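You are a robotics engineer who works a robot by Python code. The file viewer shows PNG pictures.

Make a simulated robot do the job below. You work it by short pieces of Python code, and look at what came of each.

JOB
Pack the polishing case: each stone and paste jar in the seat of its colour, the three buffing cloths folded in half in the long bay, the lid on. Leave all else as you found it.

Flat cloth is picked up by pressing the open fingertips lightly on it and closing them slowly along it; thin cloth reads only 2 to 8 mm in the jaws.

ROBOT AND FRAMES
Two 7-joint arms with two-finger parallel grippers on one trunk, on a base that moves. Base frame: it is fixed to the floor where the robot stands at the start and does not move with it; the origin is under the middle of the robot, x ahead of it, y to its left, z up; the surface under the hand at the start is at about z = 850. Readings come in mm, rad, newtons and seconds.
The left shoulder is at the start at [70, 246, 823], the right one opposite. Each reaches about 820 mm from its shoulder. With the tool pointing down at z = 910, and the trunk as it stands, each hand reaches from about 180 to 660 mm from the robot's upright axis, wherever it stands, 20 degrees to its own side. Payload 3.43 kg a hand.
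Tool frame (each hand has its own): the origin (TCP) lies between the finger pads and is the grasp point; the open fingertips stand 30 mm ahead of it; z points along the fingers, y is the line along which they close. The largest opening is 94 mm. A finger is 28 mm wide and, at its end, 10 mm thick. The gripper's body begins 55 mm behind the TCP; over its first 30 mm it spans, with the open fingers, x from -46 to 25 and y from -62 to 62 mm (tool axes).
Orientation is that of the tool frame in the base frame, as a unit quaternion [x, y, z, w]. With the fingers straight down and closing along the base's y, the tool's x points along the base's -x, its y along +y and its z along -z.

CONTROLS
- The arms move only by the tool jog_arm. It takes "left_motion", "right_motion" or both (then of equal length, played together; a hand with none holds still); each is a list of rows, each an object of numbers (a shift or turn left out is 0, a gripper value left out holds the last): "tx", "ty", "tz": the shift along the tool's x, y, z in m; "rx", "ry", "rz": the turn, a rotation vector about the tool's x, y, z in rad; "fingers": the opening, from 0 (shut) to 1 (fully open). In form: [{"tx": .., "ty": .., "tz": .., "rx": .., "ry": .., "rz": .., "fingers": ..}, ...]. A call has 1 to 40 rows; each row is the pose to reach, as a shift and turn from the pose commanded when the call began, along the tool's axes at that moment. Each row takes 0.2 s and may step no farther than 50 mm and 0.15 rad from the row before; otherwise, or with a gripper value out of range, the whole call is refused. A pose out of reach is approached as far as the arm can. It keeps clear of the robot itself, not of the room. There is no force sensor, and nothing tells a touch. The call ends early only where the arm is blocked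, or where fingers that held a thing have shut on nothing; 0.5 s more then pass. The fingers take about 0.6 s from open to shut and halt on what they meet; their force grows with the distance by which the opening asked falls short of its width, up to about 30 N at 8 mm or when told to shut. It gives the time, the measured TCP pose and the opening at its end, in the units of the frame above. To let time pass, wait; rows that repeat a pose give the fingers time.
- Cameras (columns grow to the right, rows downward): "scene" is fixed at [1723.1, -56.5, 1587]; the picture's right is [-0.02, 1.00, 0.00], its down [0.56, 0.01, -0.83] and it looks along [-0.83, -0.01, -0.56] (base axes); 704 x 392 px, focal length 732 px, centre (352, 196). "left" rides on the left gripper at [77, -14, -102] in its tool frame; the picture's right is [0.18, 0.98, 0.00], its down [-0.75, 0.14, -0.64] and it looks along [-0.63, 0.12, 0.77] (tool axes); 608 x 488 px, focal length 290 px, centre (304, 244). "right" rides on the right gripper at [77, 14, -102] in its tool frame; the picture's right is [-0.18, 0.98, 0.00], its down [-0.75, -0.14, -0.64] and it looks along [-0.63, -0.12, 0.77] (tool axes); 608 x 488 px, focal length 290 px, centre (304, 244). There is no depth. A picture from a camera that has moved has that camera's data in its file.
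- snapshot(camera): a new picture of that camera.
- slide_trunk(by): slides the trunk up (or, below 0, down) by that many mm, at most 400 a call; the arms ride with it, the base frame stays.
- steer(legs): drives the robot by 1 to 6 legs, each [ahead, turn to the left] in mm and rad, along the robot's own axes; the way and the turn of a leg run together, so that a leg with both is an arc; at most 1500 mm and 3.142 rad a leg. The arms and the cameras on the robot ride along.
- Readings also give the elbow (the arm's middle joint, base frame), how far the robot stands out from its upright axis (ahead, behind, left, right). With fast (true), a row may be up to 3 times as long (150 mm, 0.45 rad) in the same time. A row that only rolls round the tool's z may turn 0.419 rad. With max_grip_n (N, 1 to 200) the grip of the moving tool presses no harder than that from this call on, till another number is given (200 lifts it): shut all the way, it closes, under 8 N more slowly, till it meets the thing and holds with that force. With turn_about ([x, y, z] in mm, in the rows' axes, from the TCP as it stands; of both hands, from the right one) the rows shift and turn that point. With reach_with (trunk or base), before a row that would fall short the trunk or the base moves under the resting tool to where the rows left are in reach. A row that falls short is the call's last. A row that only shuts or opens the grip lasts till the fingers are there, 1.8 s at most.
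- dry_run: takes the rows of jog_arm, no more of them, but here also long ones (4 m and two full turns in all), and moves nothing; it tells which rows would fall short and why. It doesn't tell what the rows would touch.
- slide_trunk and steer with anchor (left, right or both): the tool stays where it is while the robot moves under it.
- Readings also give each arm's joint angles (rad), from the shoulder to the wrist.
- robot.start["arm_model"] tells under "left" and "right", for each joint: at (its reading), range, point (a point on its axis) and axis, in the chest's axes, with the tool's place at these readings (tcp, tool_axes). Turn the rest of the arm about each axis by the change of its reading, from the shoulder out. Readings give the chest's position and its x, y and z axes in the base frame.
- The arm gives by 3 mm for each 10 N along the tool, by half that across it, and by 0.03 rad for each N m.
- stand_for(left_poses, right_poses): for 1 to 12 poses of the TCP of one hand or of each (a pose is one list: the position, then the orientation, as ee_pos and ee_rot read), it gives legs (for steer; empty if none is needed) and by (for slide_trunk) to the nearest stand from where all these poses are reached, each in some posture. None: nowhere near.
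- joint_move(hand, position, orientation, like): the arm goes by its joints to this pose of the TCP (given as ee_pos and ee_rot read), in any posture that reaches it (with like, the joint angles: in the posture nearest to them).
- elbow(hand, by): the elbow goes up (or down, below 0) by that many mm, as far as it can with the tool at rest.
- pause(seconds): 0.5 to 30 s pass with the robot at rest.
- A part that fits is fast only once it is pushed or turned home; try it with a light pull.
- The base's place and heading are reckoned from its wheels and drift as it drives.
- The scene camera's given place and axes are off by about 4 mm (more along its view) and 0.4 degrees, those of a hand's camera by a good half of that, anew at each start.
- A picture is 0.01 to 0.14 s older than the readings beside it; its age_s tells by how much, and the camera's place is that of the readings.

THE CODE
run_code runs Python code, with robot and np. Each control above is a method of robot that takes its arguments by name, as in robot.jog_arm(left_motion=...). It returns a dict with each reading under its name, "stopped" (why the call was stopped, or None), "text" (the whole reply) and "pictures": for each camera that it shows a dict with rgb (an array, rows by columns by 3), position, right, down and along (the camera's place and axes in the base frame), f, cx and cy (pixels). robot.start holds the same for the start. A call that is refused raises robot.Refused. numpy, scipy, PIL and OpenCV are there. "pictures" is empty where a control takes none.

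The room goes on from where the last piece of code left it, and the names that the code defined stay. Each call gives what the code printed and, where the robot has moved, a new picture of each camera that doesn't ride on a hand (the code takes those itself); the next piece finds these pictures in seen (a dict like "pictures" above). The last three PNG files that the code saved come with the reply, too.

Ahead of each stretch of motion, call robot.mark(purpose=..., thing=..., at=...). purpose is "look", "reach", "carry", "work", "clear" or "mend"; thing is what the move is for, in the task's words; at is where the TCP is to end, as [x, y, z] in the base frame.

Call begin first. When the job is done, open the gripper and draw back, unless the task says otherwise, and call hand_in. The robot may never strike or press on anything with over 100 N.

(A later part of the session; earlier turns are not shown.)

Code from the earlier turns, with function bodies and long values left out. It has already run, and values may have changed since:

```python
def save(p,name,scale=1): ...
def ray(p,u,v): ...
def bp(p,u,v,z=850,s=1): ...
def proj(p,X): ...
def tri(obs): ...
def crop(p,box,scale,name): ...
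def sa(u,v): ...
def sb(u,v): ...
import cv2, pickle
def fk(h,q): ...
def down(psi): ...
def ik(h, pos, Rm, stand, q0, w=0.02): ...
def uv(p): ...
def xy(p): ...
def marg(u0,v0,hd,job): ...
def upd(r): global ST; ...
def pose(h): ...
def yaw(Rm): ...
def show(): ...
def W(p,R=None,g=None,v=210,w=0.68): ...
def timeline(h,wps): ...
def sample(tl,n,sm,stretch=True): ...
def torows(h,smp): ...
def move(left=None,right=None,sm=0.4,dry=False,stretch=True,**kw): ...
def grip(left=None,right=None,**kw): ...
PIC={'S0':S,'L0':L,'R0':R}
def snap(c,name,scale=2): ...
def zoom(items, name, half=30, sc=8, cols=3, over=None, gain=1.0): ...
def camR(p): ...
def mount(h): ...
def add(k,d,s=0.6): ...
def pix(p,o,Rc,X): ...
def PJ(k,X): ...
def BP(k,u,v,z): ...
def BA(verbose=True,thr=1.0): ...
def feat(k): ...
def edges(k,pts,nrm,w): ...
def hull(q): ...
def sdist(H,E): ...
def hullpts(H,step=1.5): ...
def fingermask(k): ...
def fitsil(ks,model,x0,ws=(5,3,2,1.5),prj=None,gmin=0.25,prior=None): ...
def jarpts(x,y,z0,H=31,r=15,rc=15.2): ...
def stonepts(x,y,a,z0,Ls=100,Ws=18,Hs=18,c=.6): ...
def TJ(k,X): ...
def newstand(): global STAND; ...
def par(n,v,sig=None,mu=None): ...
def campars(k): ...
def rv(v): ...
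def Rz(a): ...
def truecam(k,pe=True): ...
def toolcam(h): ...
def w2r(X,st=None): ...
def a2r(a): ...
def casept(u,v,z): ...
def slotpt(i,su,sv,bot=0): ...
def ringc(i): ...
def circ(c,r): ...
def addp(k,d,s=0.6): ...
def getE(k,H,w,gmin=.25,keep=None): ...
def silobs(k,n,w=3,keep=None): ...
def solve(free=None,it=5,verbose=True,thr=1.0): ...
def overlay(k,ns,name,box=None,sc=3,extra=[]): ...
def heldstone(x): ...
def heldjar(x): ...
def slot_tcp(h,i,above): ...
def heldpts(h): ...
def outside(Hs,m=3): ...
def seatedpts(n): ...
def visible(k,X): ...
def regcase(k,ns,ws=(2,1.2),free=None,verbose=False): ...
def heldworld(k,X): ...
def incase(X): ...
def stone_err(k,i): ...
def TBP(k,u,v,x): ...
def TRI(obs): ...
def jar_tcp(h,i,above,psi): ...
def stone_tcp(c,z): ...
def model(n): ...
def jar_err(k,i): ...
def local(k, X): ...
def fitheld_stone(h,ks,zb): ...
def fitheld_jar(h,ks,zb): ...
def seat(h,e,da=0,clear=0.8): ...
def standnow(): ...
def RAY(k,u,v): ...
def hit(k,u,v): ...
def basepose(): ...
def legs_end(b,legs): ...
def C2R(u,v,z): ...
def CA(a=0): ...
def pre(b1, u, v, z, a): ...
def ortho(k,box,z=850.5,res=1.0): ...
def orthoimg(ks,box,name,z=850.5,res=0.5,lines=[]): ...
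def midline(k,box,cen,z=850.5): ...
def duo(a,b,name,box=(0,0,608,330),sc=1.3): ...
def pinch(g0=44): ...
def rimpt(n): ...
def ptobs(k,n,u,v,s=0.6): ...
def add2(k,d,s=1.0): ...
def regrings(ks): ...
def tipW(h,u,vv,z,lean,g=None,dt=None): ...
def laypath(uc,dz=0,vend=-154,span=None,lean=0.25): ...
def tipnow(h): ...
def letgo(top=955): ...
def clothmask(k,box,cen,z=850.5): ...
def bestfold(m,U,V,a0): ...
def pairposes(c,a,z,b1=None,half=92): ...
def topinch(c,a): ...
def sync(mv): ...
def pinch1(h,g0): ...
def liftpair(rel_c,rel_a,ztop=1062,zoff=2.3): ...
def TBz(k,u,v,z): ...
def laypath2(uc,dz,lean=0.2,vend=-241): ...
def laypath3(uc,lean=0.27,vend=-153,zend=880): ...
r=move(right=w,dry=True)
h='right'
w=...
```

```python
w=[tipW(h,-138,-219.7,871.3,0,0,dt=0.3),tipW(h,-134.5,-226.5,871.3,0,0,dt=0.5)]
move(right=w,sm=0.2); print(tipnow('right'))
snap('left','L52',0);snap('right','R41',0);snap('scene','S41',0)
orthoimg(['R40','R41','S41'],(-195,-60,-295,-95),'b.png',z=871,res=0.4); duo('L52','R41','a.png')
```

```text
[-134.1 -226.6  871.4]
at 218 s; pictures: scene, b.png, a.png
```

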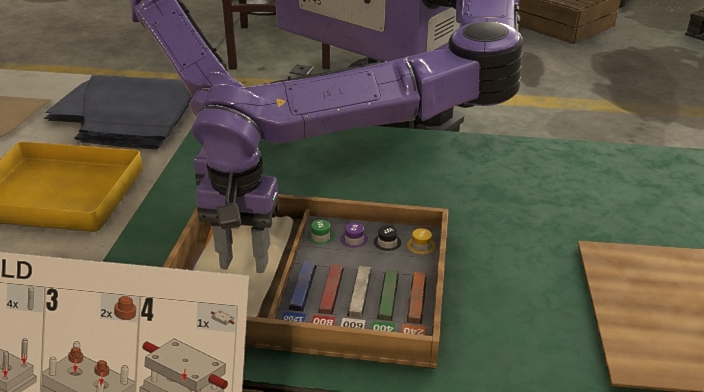

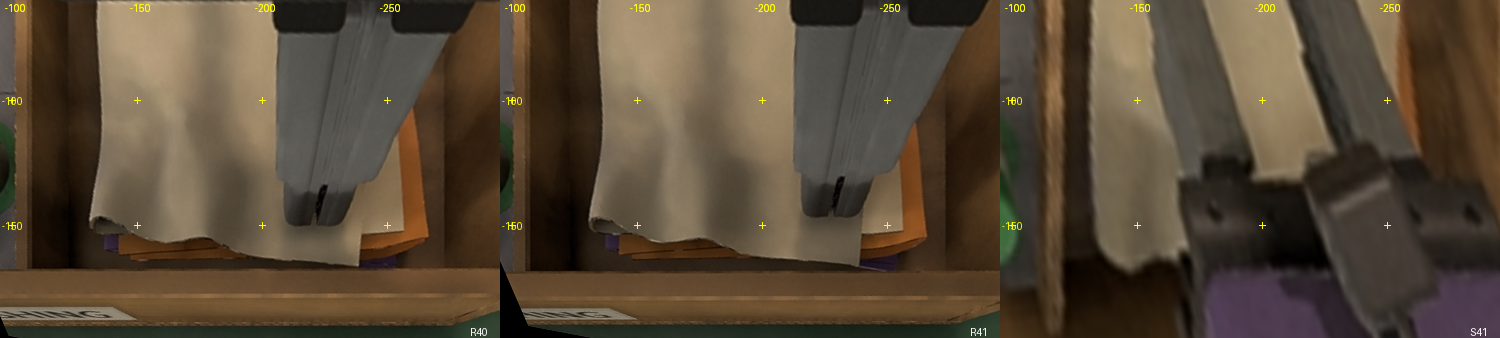

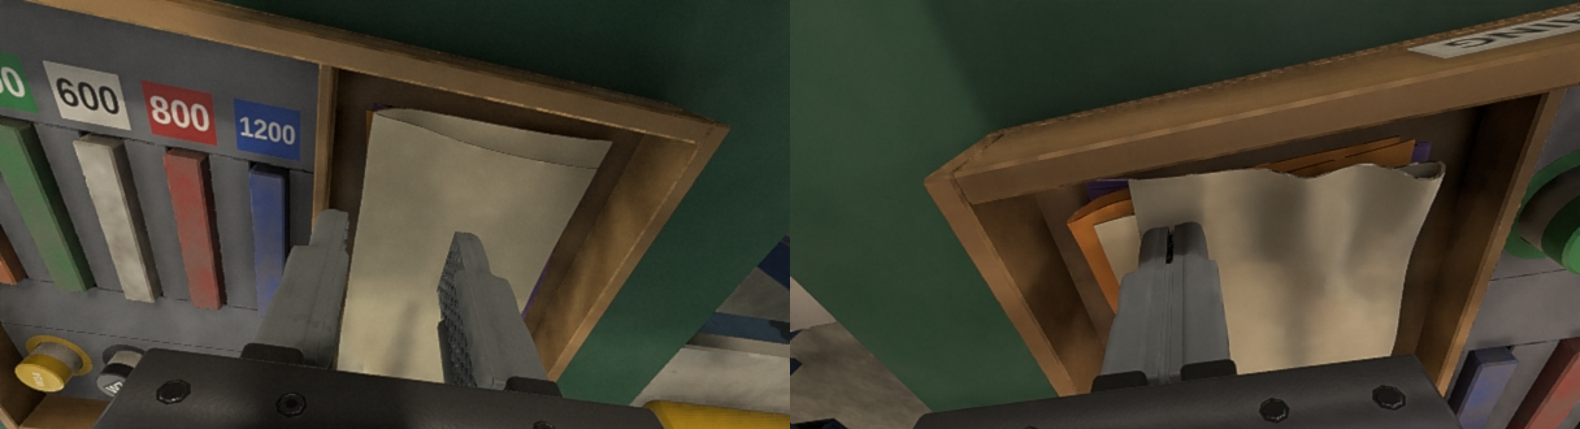

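```python
for k in('R39','R40','R41'): campars(k)
X=casept(-166,-239,869); zoom([(k,*PJ(k,X)) for k in('R39','R40','R41')],'a.png',half=20,sc=12)
def zscan(ka,kb,box,zs):
    out=[]
    for z in zs:
        A,Bm=[cv2.cvtColor(ortho(k,box,z,0.5)[0],cv2.COLOR_RGB2GRAY).astype(np.float32) for k in(ka,kb)]
        A,Bm=[cv2.GaussianBlur(a,(0,0),1.2)-cv2.GaussianBlur(a,(0,0),5) for a in(A,Bm)]
        out.append((round(float(z),1),round(float(np.corrcoef(A.ravel(),Bm.ravel())[0,1]),2)))
    return out
print(zscan('R39','R41',(-166,-150,-246,-232),np.arange(864,876,1.)))
print(zscan('R39','R41',(-166,-155,-228,-195),np.arange(864,876,1.)))
print(zscan('L50','L48',(70,90,-250,-190),np.arange(864,876,1.)))
```

```text
[(864.0, 0.4), (865.0, 0.51), (866.0, 0.59), (867.0, 0.66), (868.0, 0.72), (869.0, 0.79), (870.0, 0.87), (871.0, 0.91), (872.0, 0.89), (873.0, 0.84), (874.0, 0.76), (875.0, 0.66)]
[(864.0, 0.33), (865.0, 0.42), (866.0, 0.51), (867.0, 0.61), (868.0, 0.69), (869.0, 0.77), (870.0, 0.83), (871.0, 0.87), (872.0, 0.91), (873.0, 0.93), (874.0, 0.94), (875.0, 0.95)]
[(864.0, 0.59), (865.0, 0.68), (866.0, 0.75), (867.0, 0.8), (868.0, 0.84), (869.0, 0.86), (870.0, 0.86), (871.0, 0.84), (872.0, 0.8), (873.0, 0.74), (874.0, 0.67), (875.0, 0.6)]
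at 218 s; pictures: a.png
```

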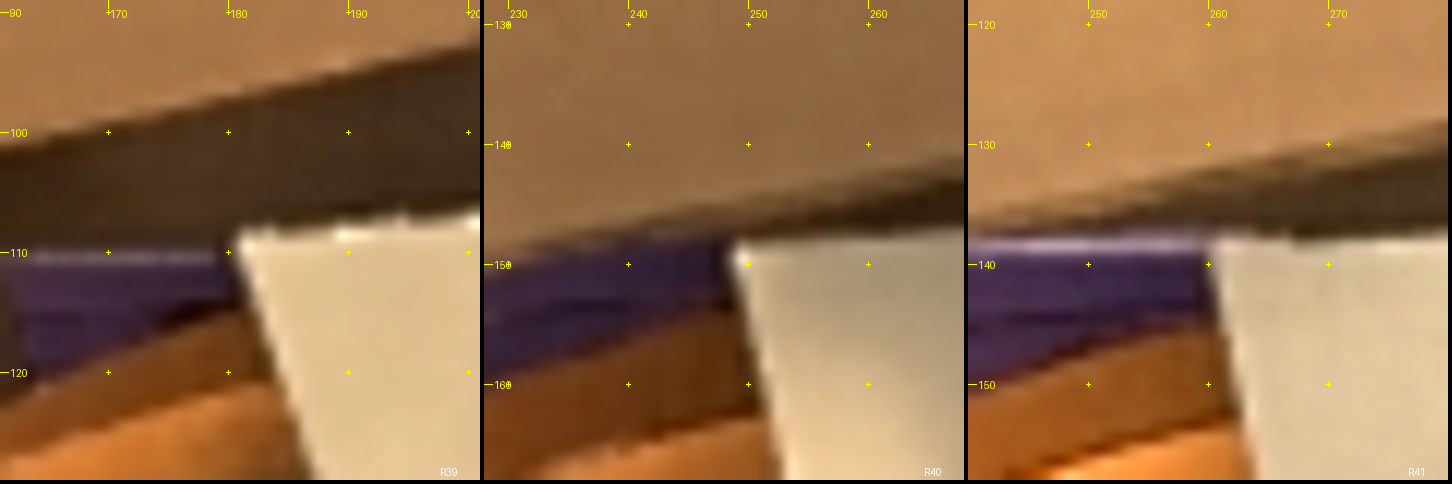

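```python
w=[tipW(h,-139,-217,871.4,0,0,dt=0.4),tipW(h,-139,-217,869.9,0,0,dt=0.3),tipW(h,-135,-225,869.9,0,0,dt=0.5)]
move(right=w,sm=0.2); print(tipnow('right'))
snap('left','L53',0);snap('right','R42',0);snap('scene','S42',0)
orthoimg(['R41','R42','S42'],(-195,-60,-295,-95),'b.png',z=871,res=0.4); duo('L53','R42','a.png')
```

```text
[-135.1 -225.3  869.9]
at 220 s; pictures: scene, b.png, a.png
```

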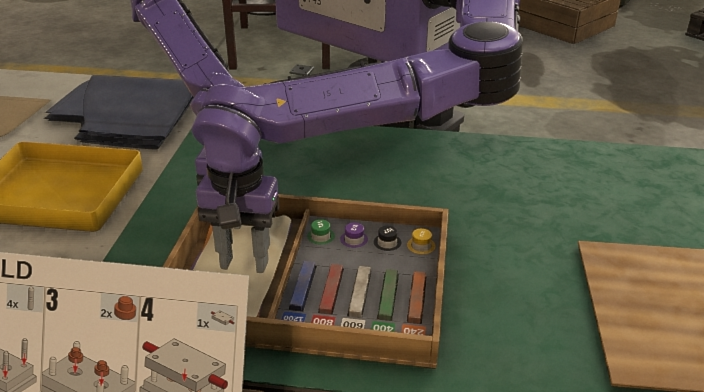

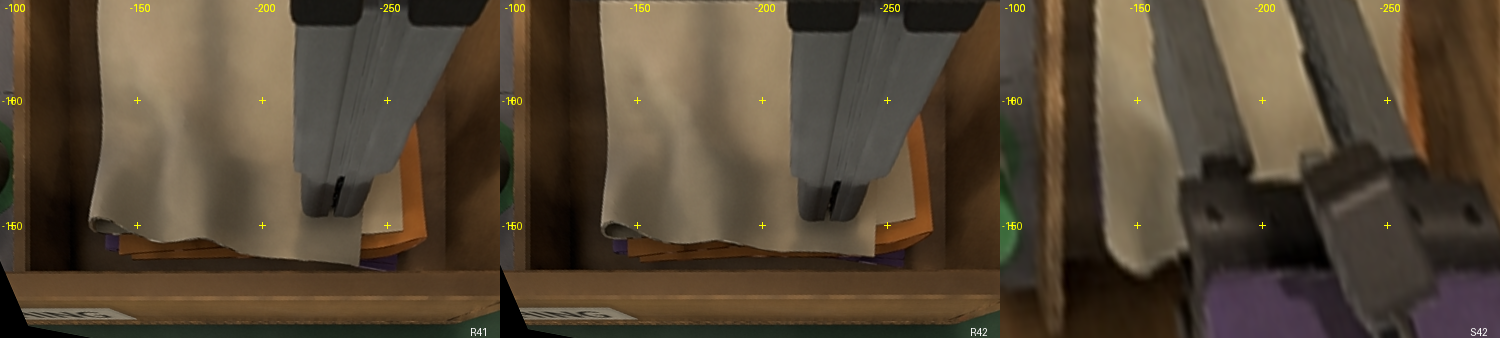

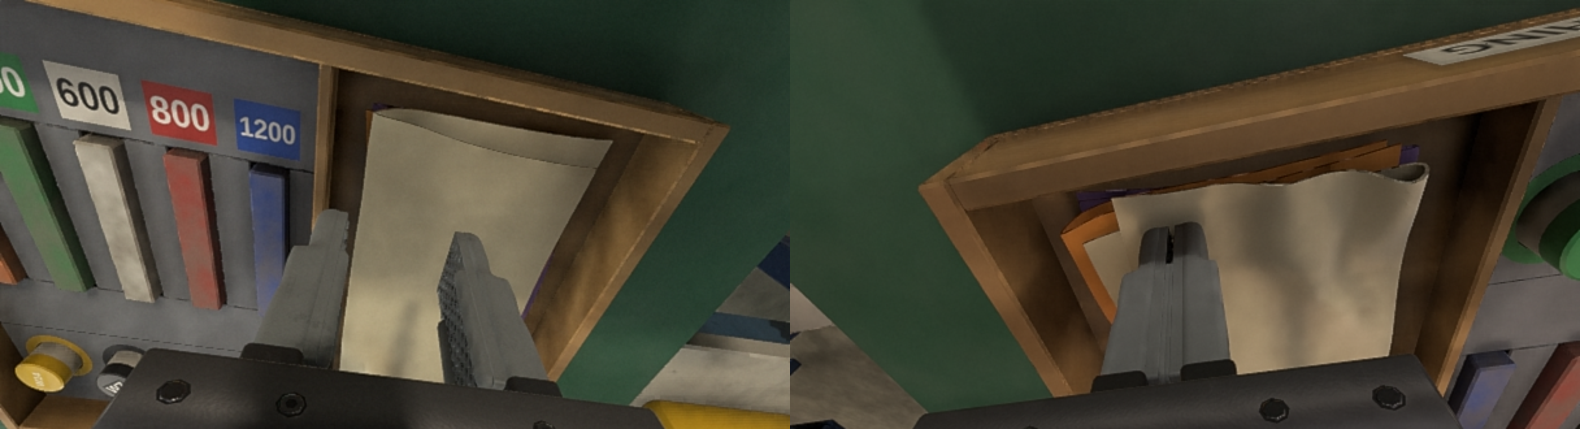

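```python
w=[tipW(h,-135,-224,893,0,0,dt=0.4),tipW(h,-139,-141,896,0,0,dt=0.8),tipW(h,-139,-138,871.3,0,0,dt=0.6),tipW(h,-139,-138,871.1,0,0,dt=0.2),tipW(h,-140,-234,871.1,0,0,dt=1.9),tipW(h,-138,-236,895,0,0,dt=0.5),tipW(h,-130,-215,945,0,30,dt=0.6)]
r=move(right=w,dry=True); assert 'every row' in r['text']; move(right=w); print(tipnow('right'))
snap('left','L54',0);snap('right','R43',0);snap('scene','S43',0)
duo('L54','R43','a.png'); orthoimg(['L54','R43','S43'],(-195,125,-295,-95),'b.png',z=870,res=0.4); crop(PIC['S43'],(150,170,340,350),5,'c.png')
```

```text
DRY 27 every row is in reach
[-130.7 -214.7  944.6]
at 225 s; pictures: scene, a.png, b.png, c.png
```

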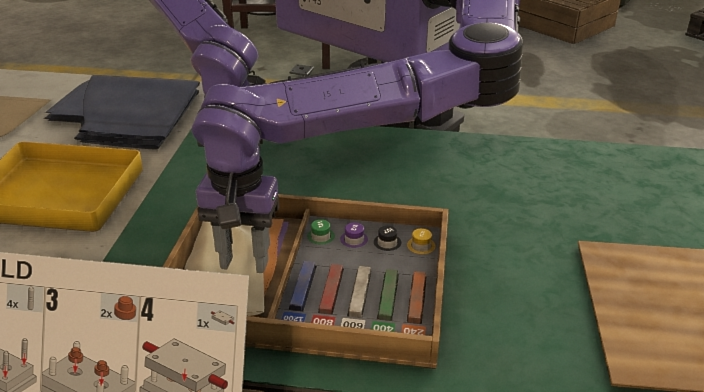

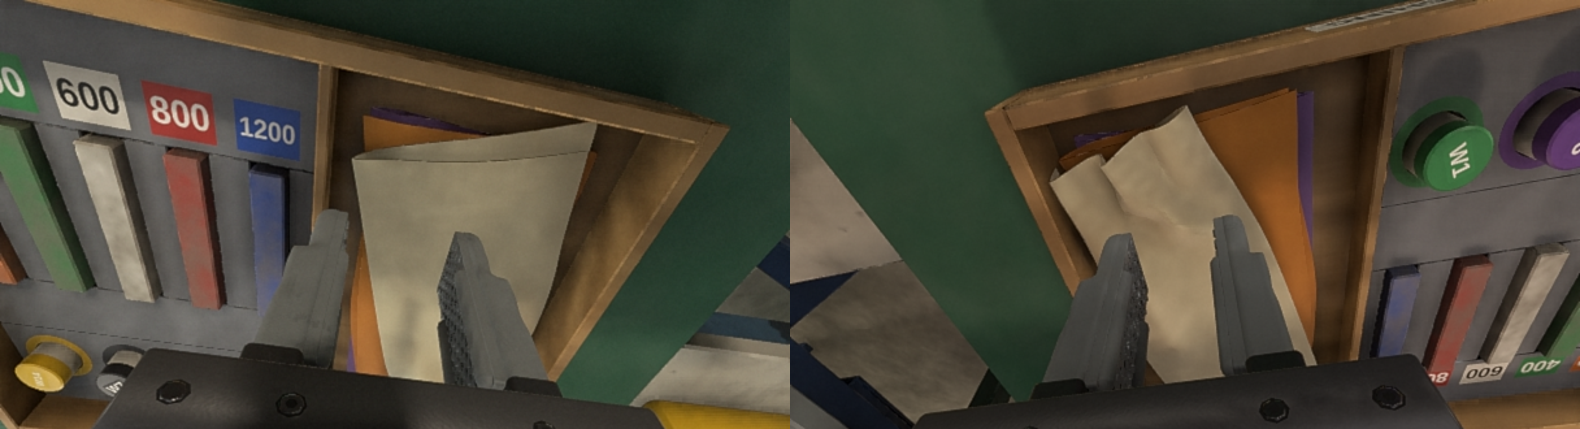

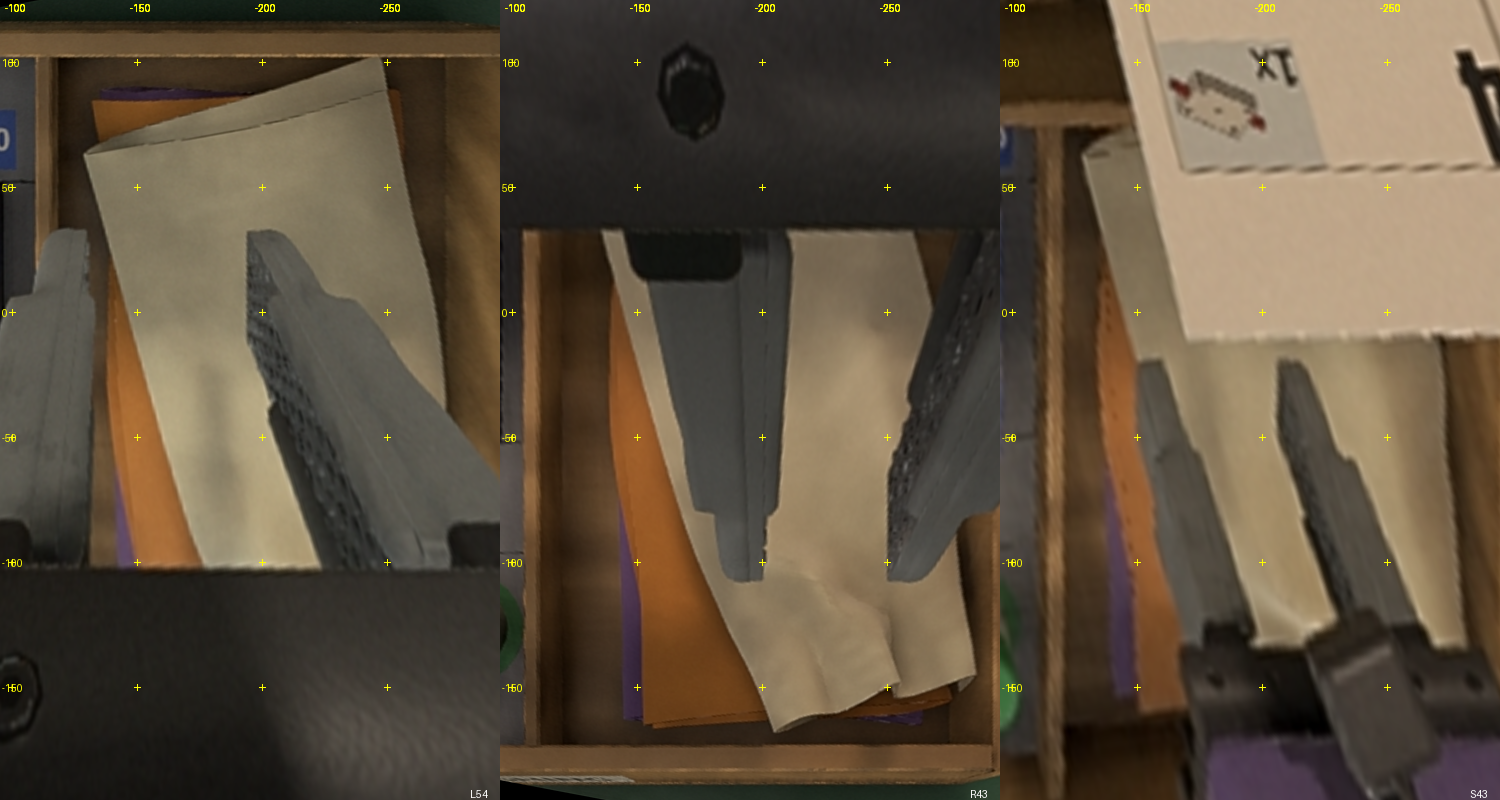

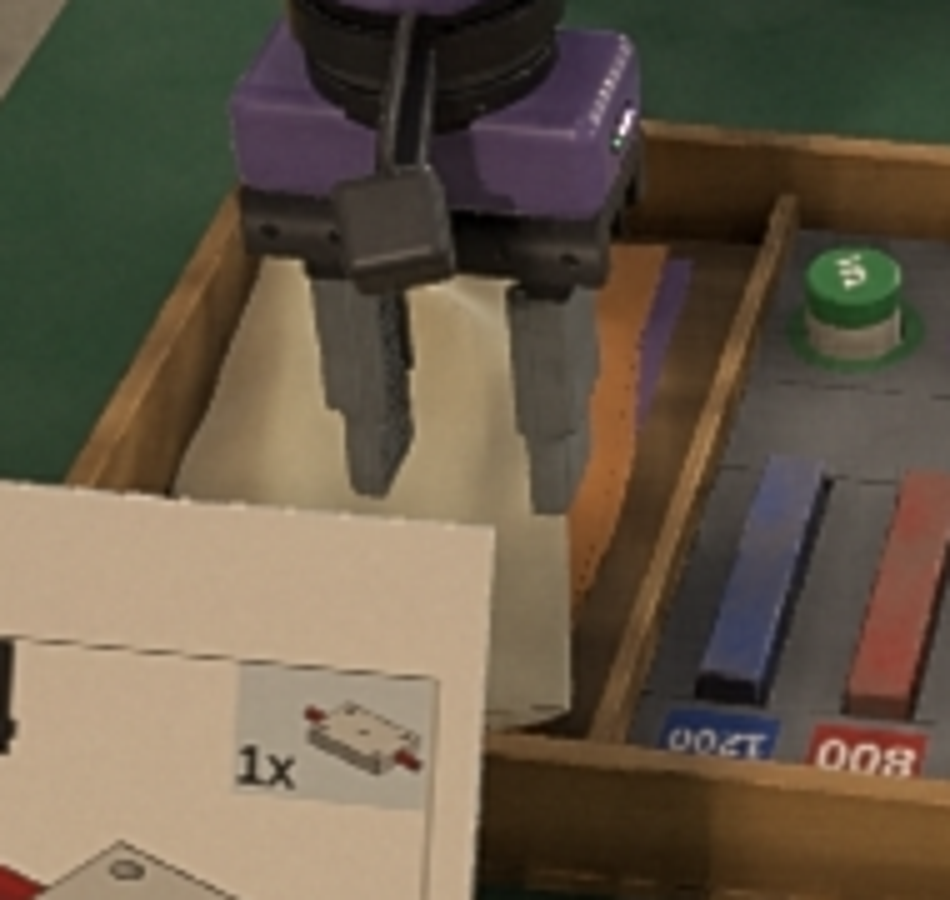

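```python
zoom([('R43',265,135)],'a.png',half=90,sc=6)
crop(PIC['L54'],(240,60,500,300),4,'b.png')
```

```text
at 225 s; pictures: a.png, b.png
```

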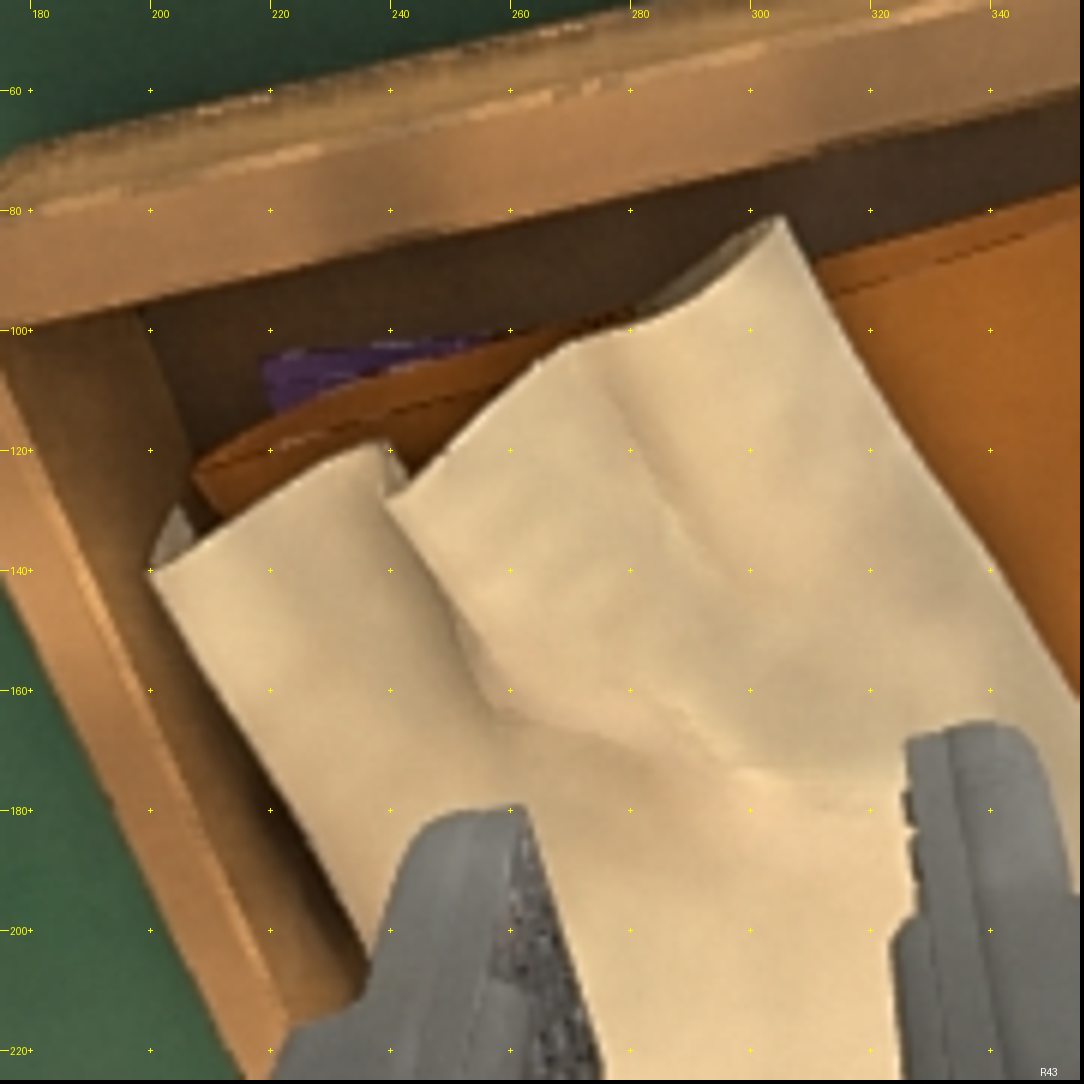

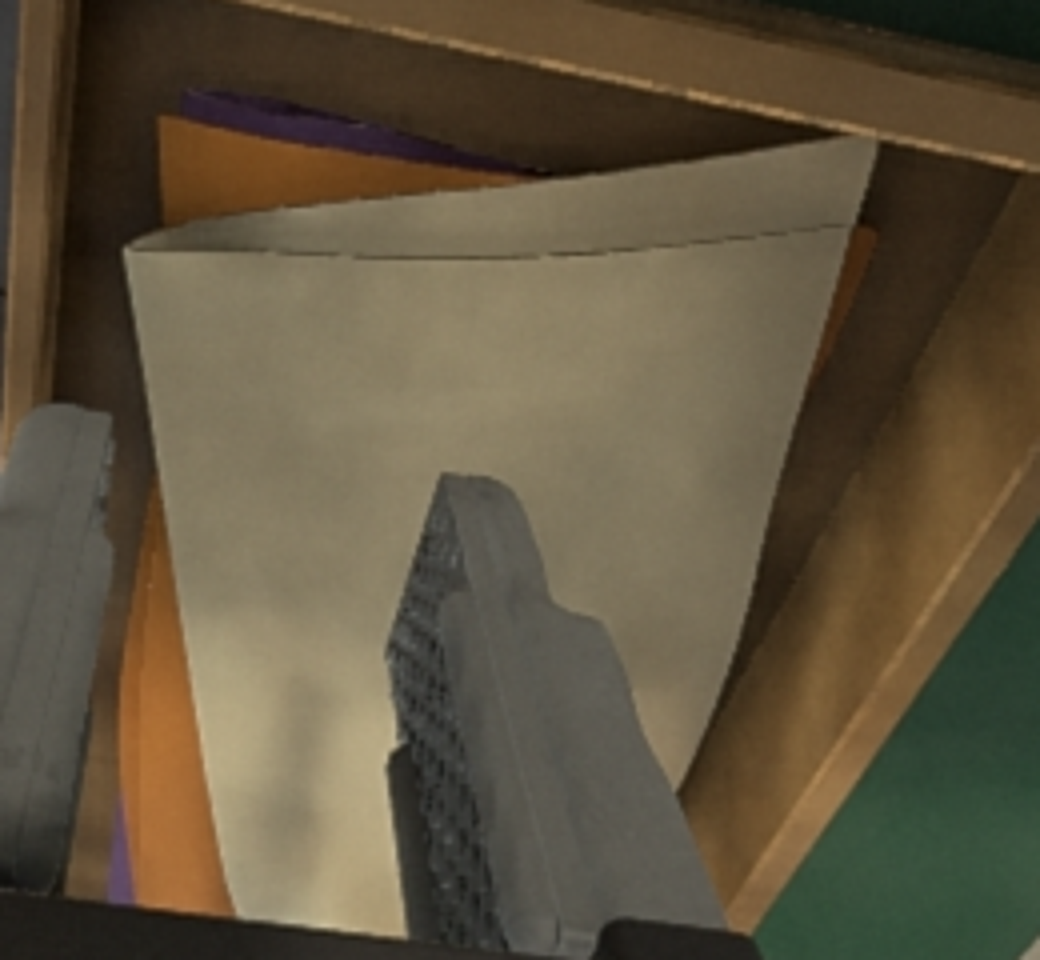

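```python
robot.mark(purpose='mend',thing='cream buffing cloth',at=[float(a) for a in casept(-138,-156,900)])
w=[tipW(h,-143,-216,892,0,0,dt=0.8),tipW(h,-143,-216,870.7,0,0,dt=0.6),tipW(h,-143,-216,870.6,0,0,dt=0.2),tipW(h,-141,-190,870.6,0,0,dt=0.8)]
move(right=w); print(tipnow('right'))
snap('left','L55',0);snap('right','R44',0);snap('scene','S44',0)
duo('L55','R44','a.png'); orthoimg(['L55','R44','S44'],(-195,125,-295,-95),'b.png',z=870,res=0.4)
```

```text
[-141.  -190.2  871.2]
at 229 s; pictures: scene, a.png, b.png
```

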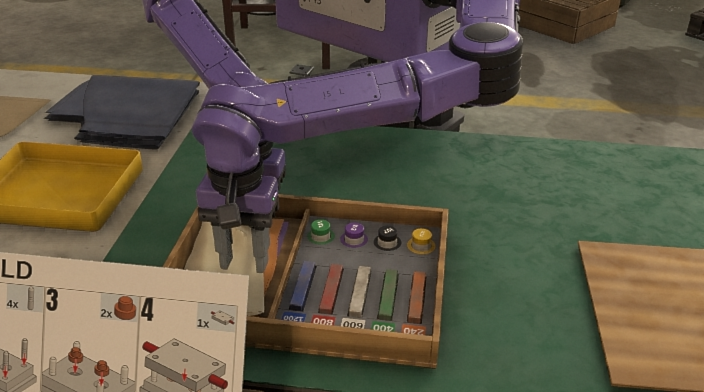

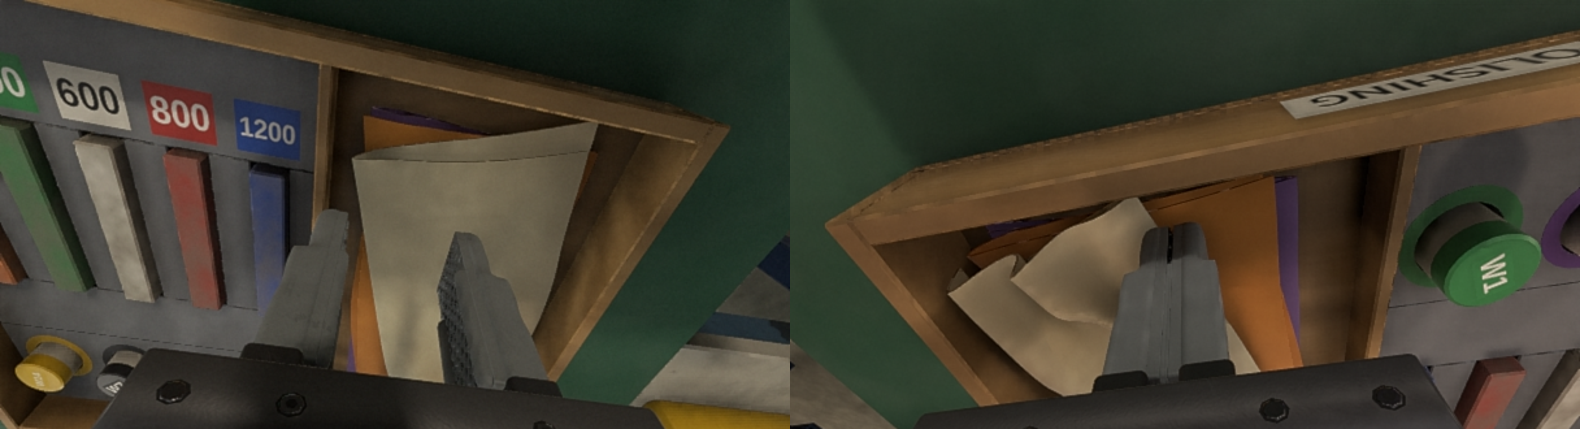

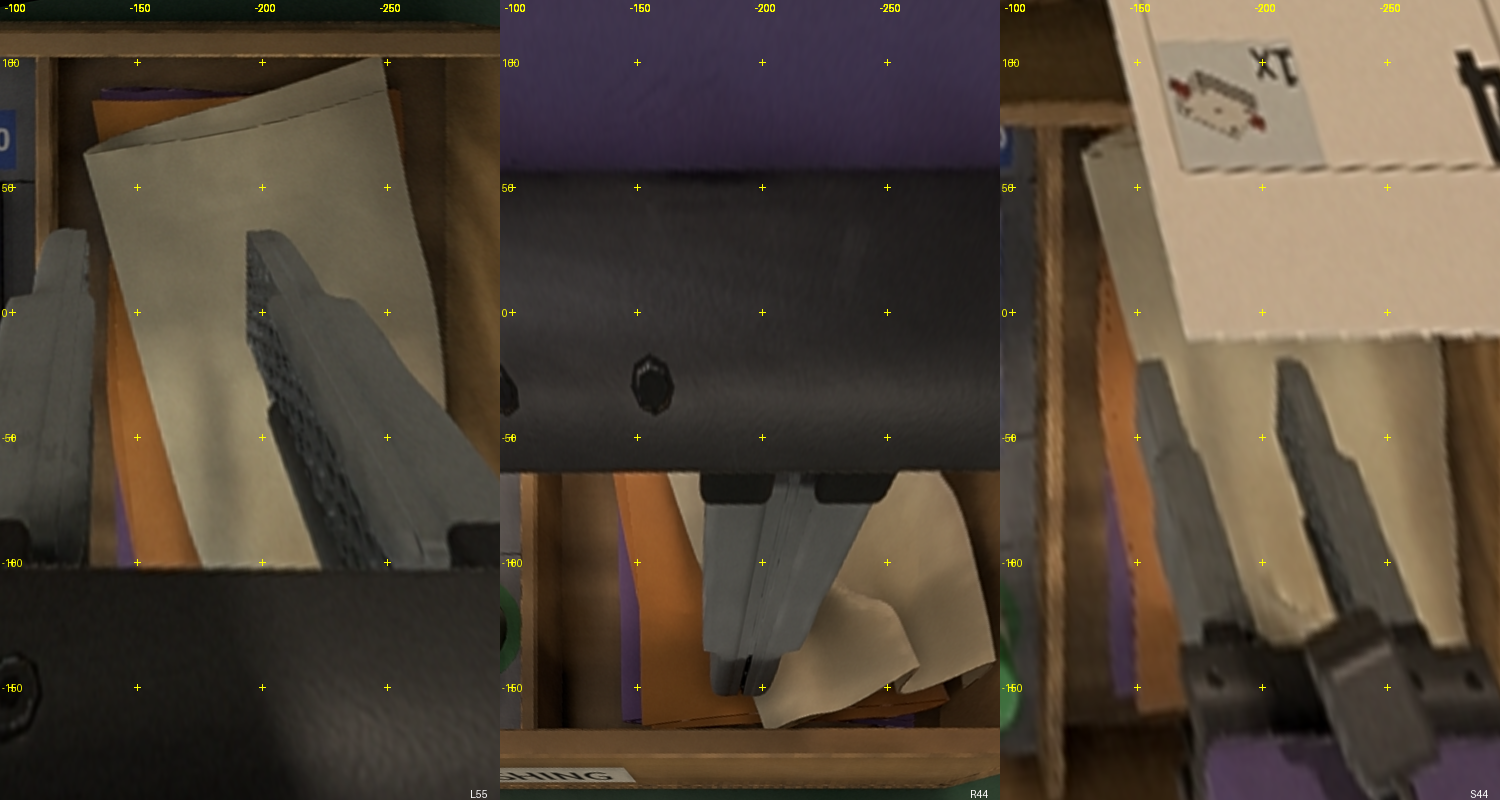

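```python
show()
L56=snap('left','L56',2); R45=snap('right','R45',2); S45=snap('scene','S45',2)
```

```text
left [ 924.4 -209.8  975. ] yaw 3.002 z-axis [0.004, -0.004, -1.0] open 39.3 elbow [814.0, 107.0, 1195.0] q [1.489, 0.644, 1.548, 1.309, -1.061, -1.787, -1.398]
right [ 725.6 -220.1  901.2] yaw -0.134 z-axis [-0.004, -0.004, -1.0] open 0.2 elbow [474.0, -400.0, 1220.0] q [1.627, -0.023, 1.145, 1.393, -1.038, -1.379, 1.241]
base [319.0, -10.5, -0.659] chest [320.2, -11.4, 1216.1] t 228.5 out [680.0, 270.0, 460.0, 310.0]
at 229 s; pictures: L56.png, R45.png, S45.png
```

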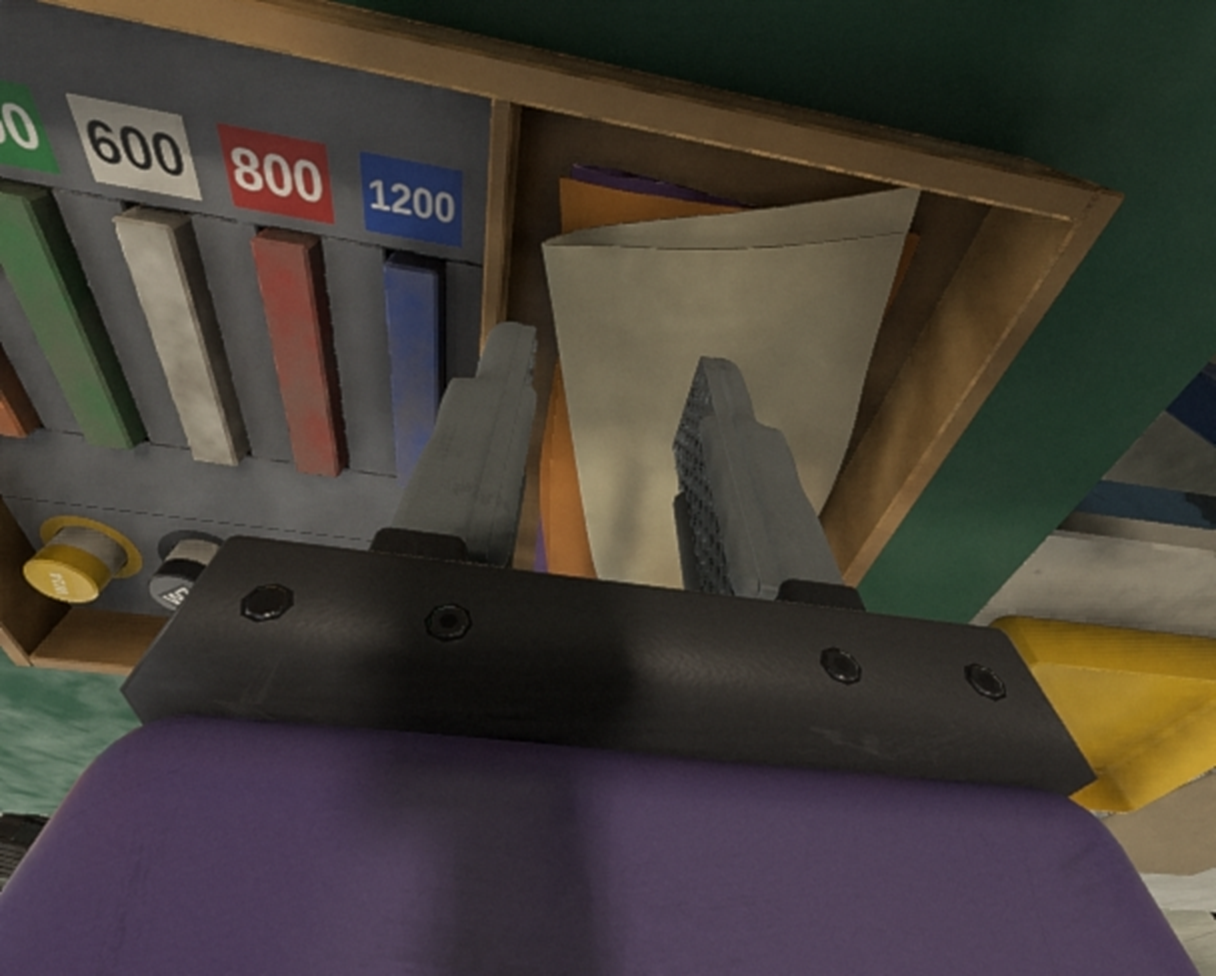

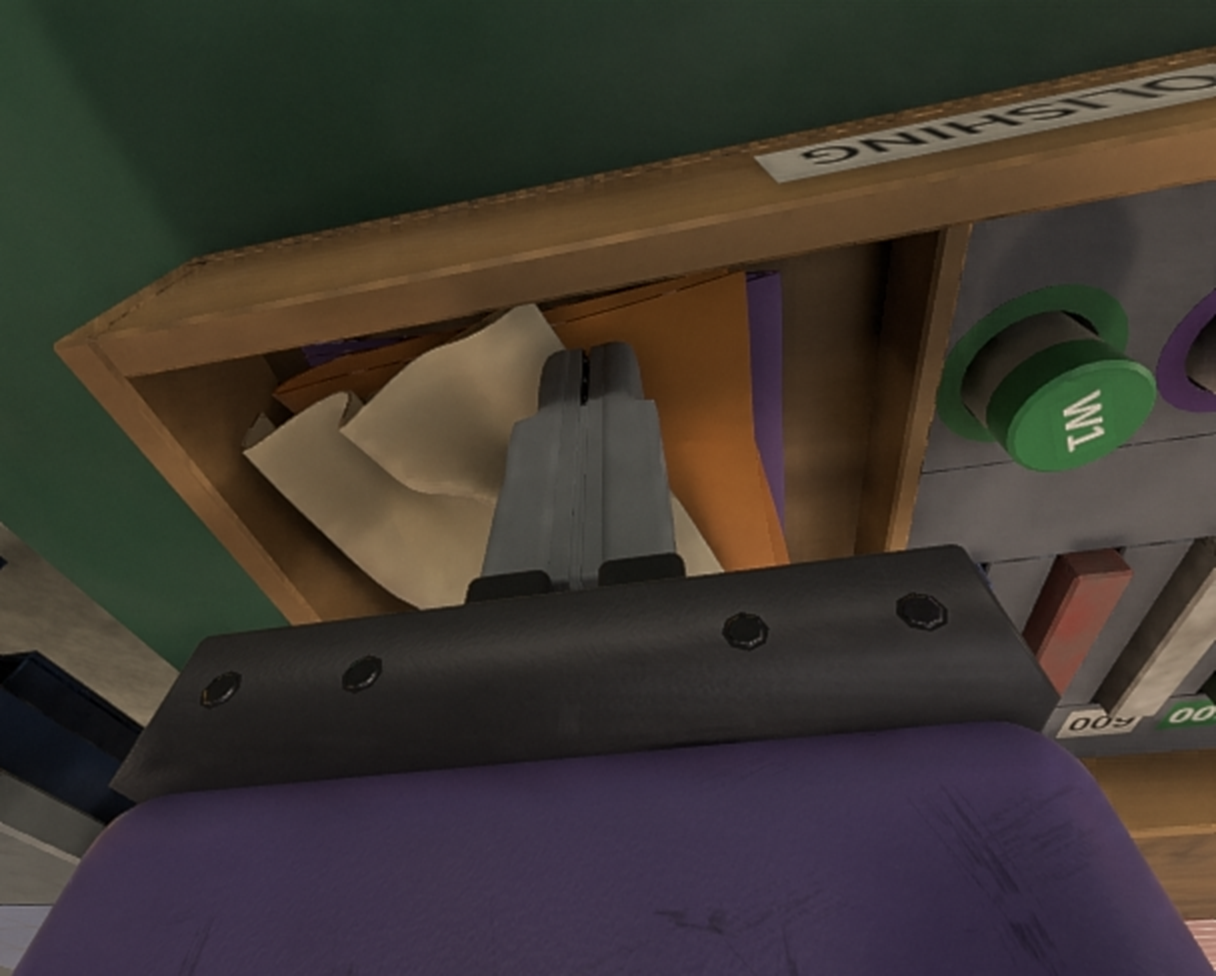

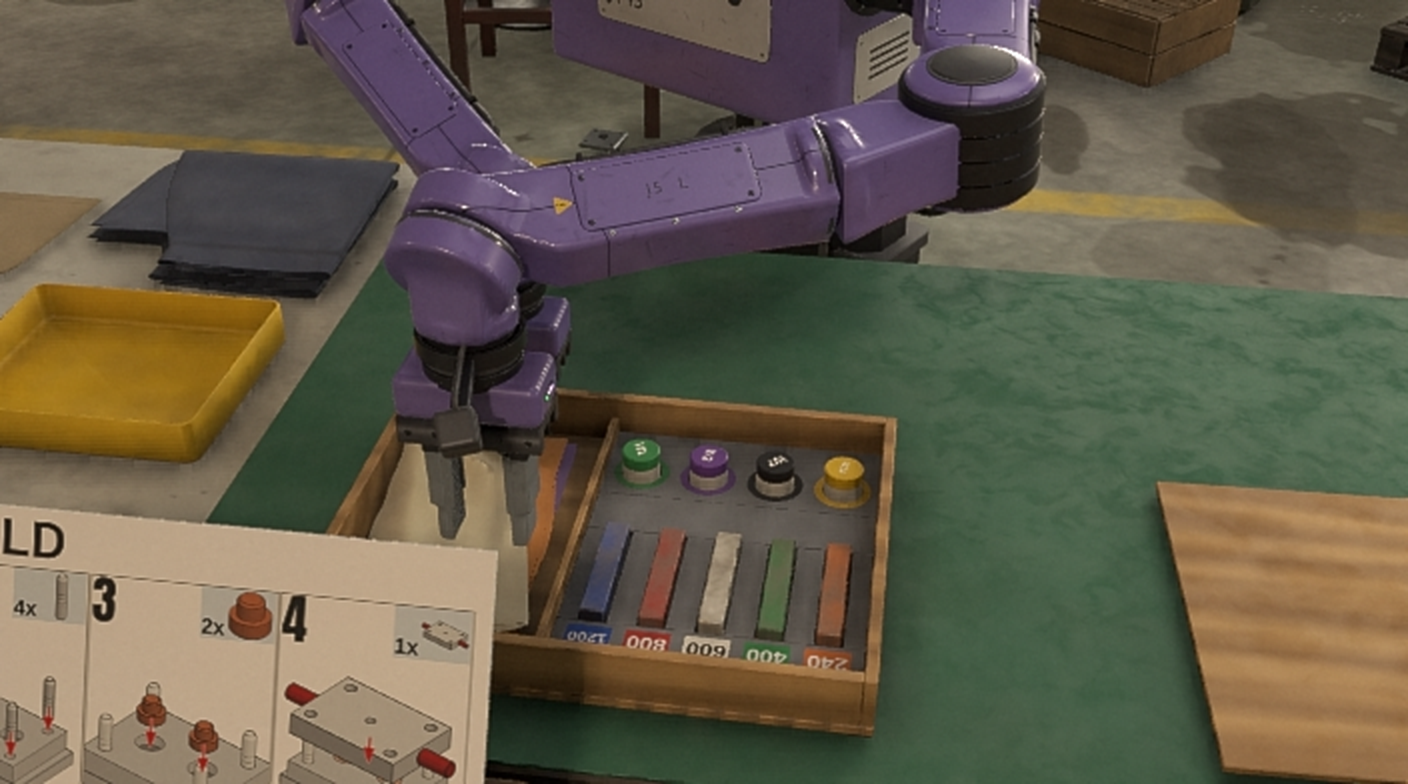

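```python
print(tipnow('right'))
robot.mark(purpose='mend',thing='cream buffing cloth',at=list(map(float,C2R(-141,-190,900))))
move(right=[tipW('right',-141,-192,877,0,0,0.3),tipW('right',-142,-213,877,0,0,0.4),tipW('right',-142,-214,869.8,0,0,0.5)])
print(tipnow('right'))
R46=snap('right','R46',2)
```

```text
[-141.  -190.2  871.2]
[-142.1 -213.9  869.5]
at 230 s; pictures: scene, R46.png
```

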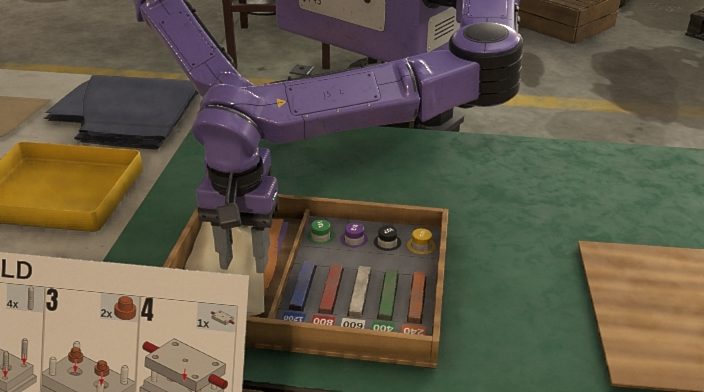

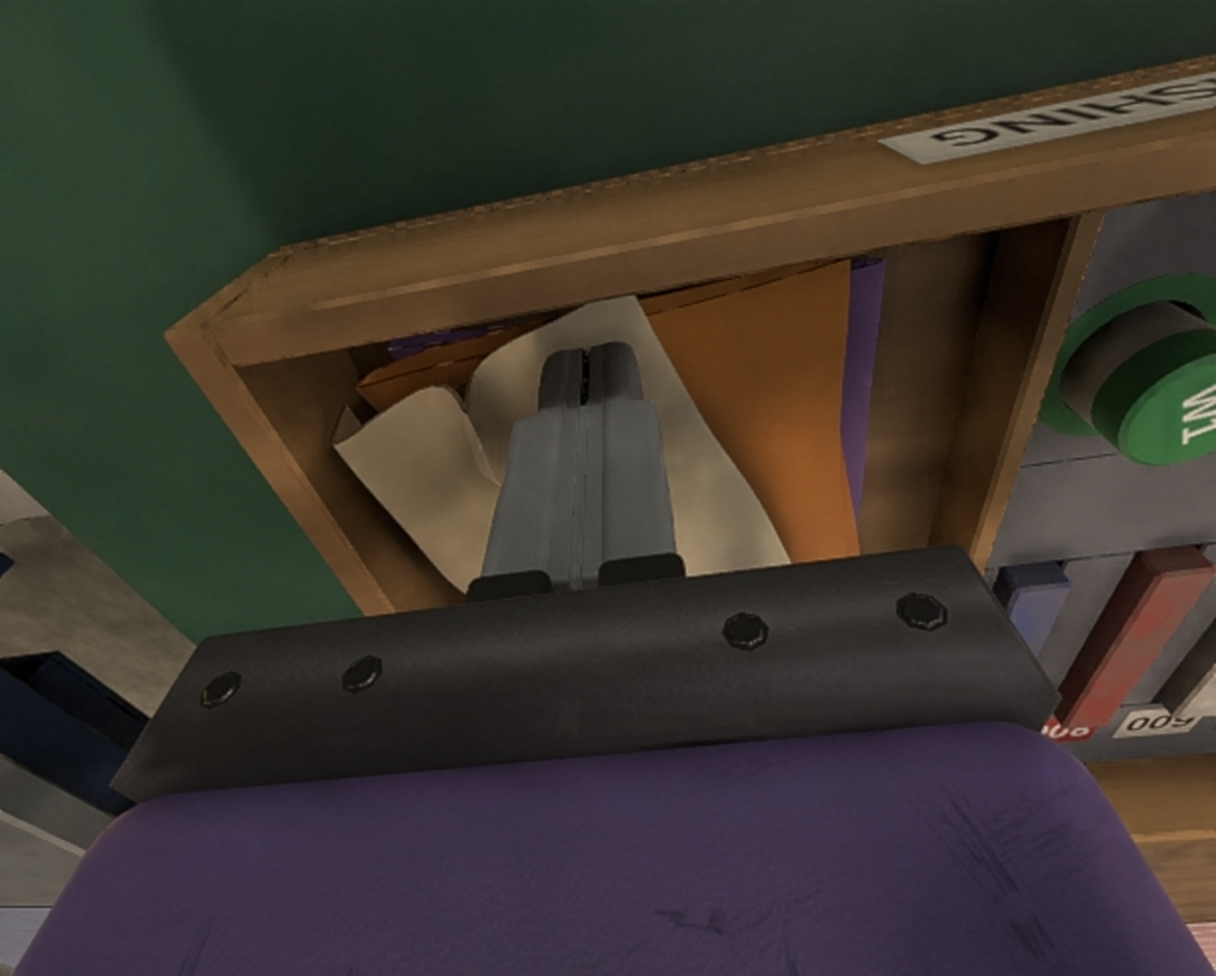

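```python
robot.mark(purpose='mend',thing='cream buffing cloth',at=list(map(float,C2R(-140,-192,900))))
move(right=[tipW('right',-140.5,-192,869.9,0,0,1.2)])
print(tipnow('right'))
R47=snap('right','R47',2); L57=snap('left','L57',2)
```

```text
[-139.9 -192.6  870.3]
at 232 s; pictures: scene, R47.png, L57.png
```

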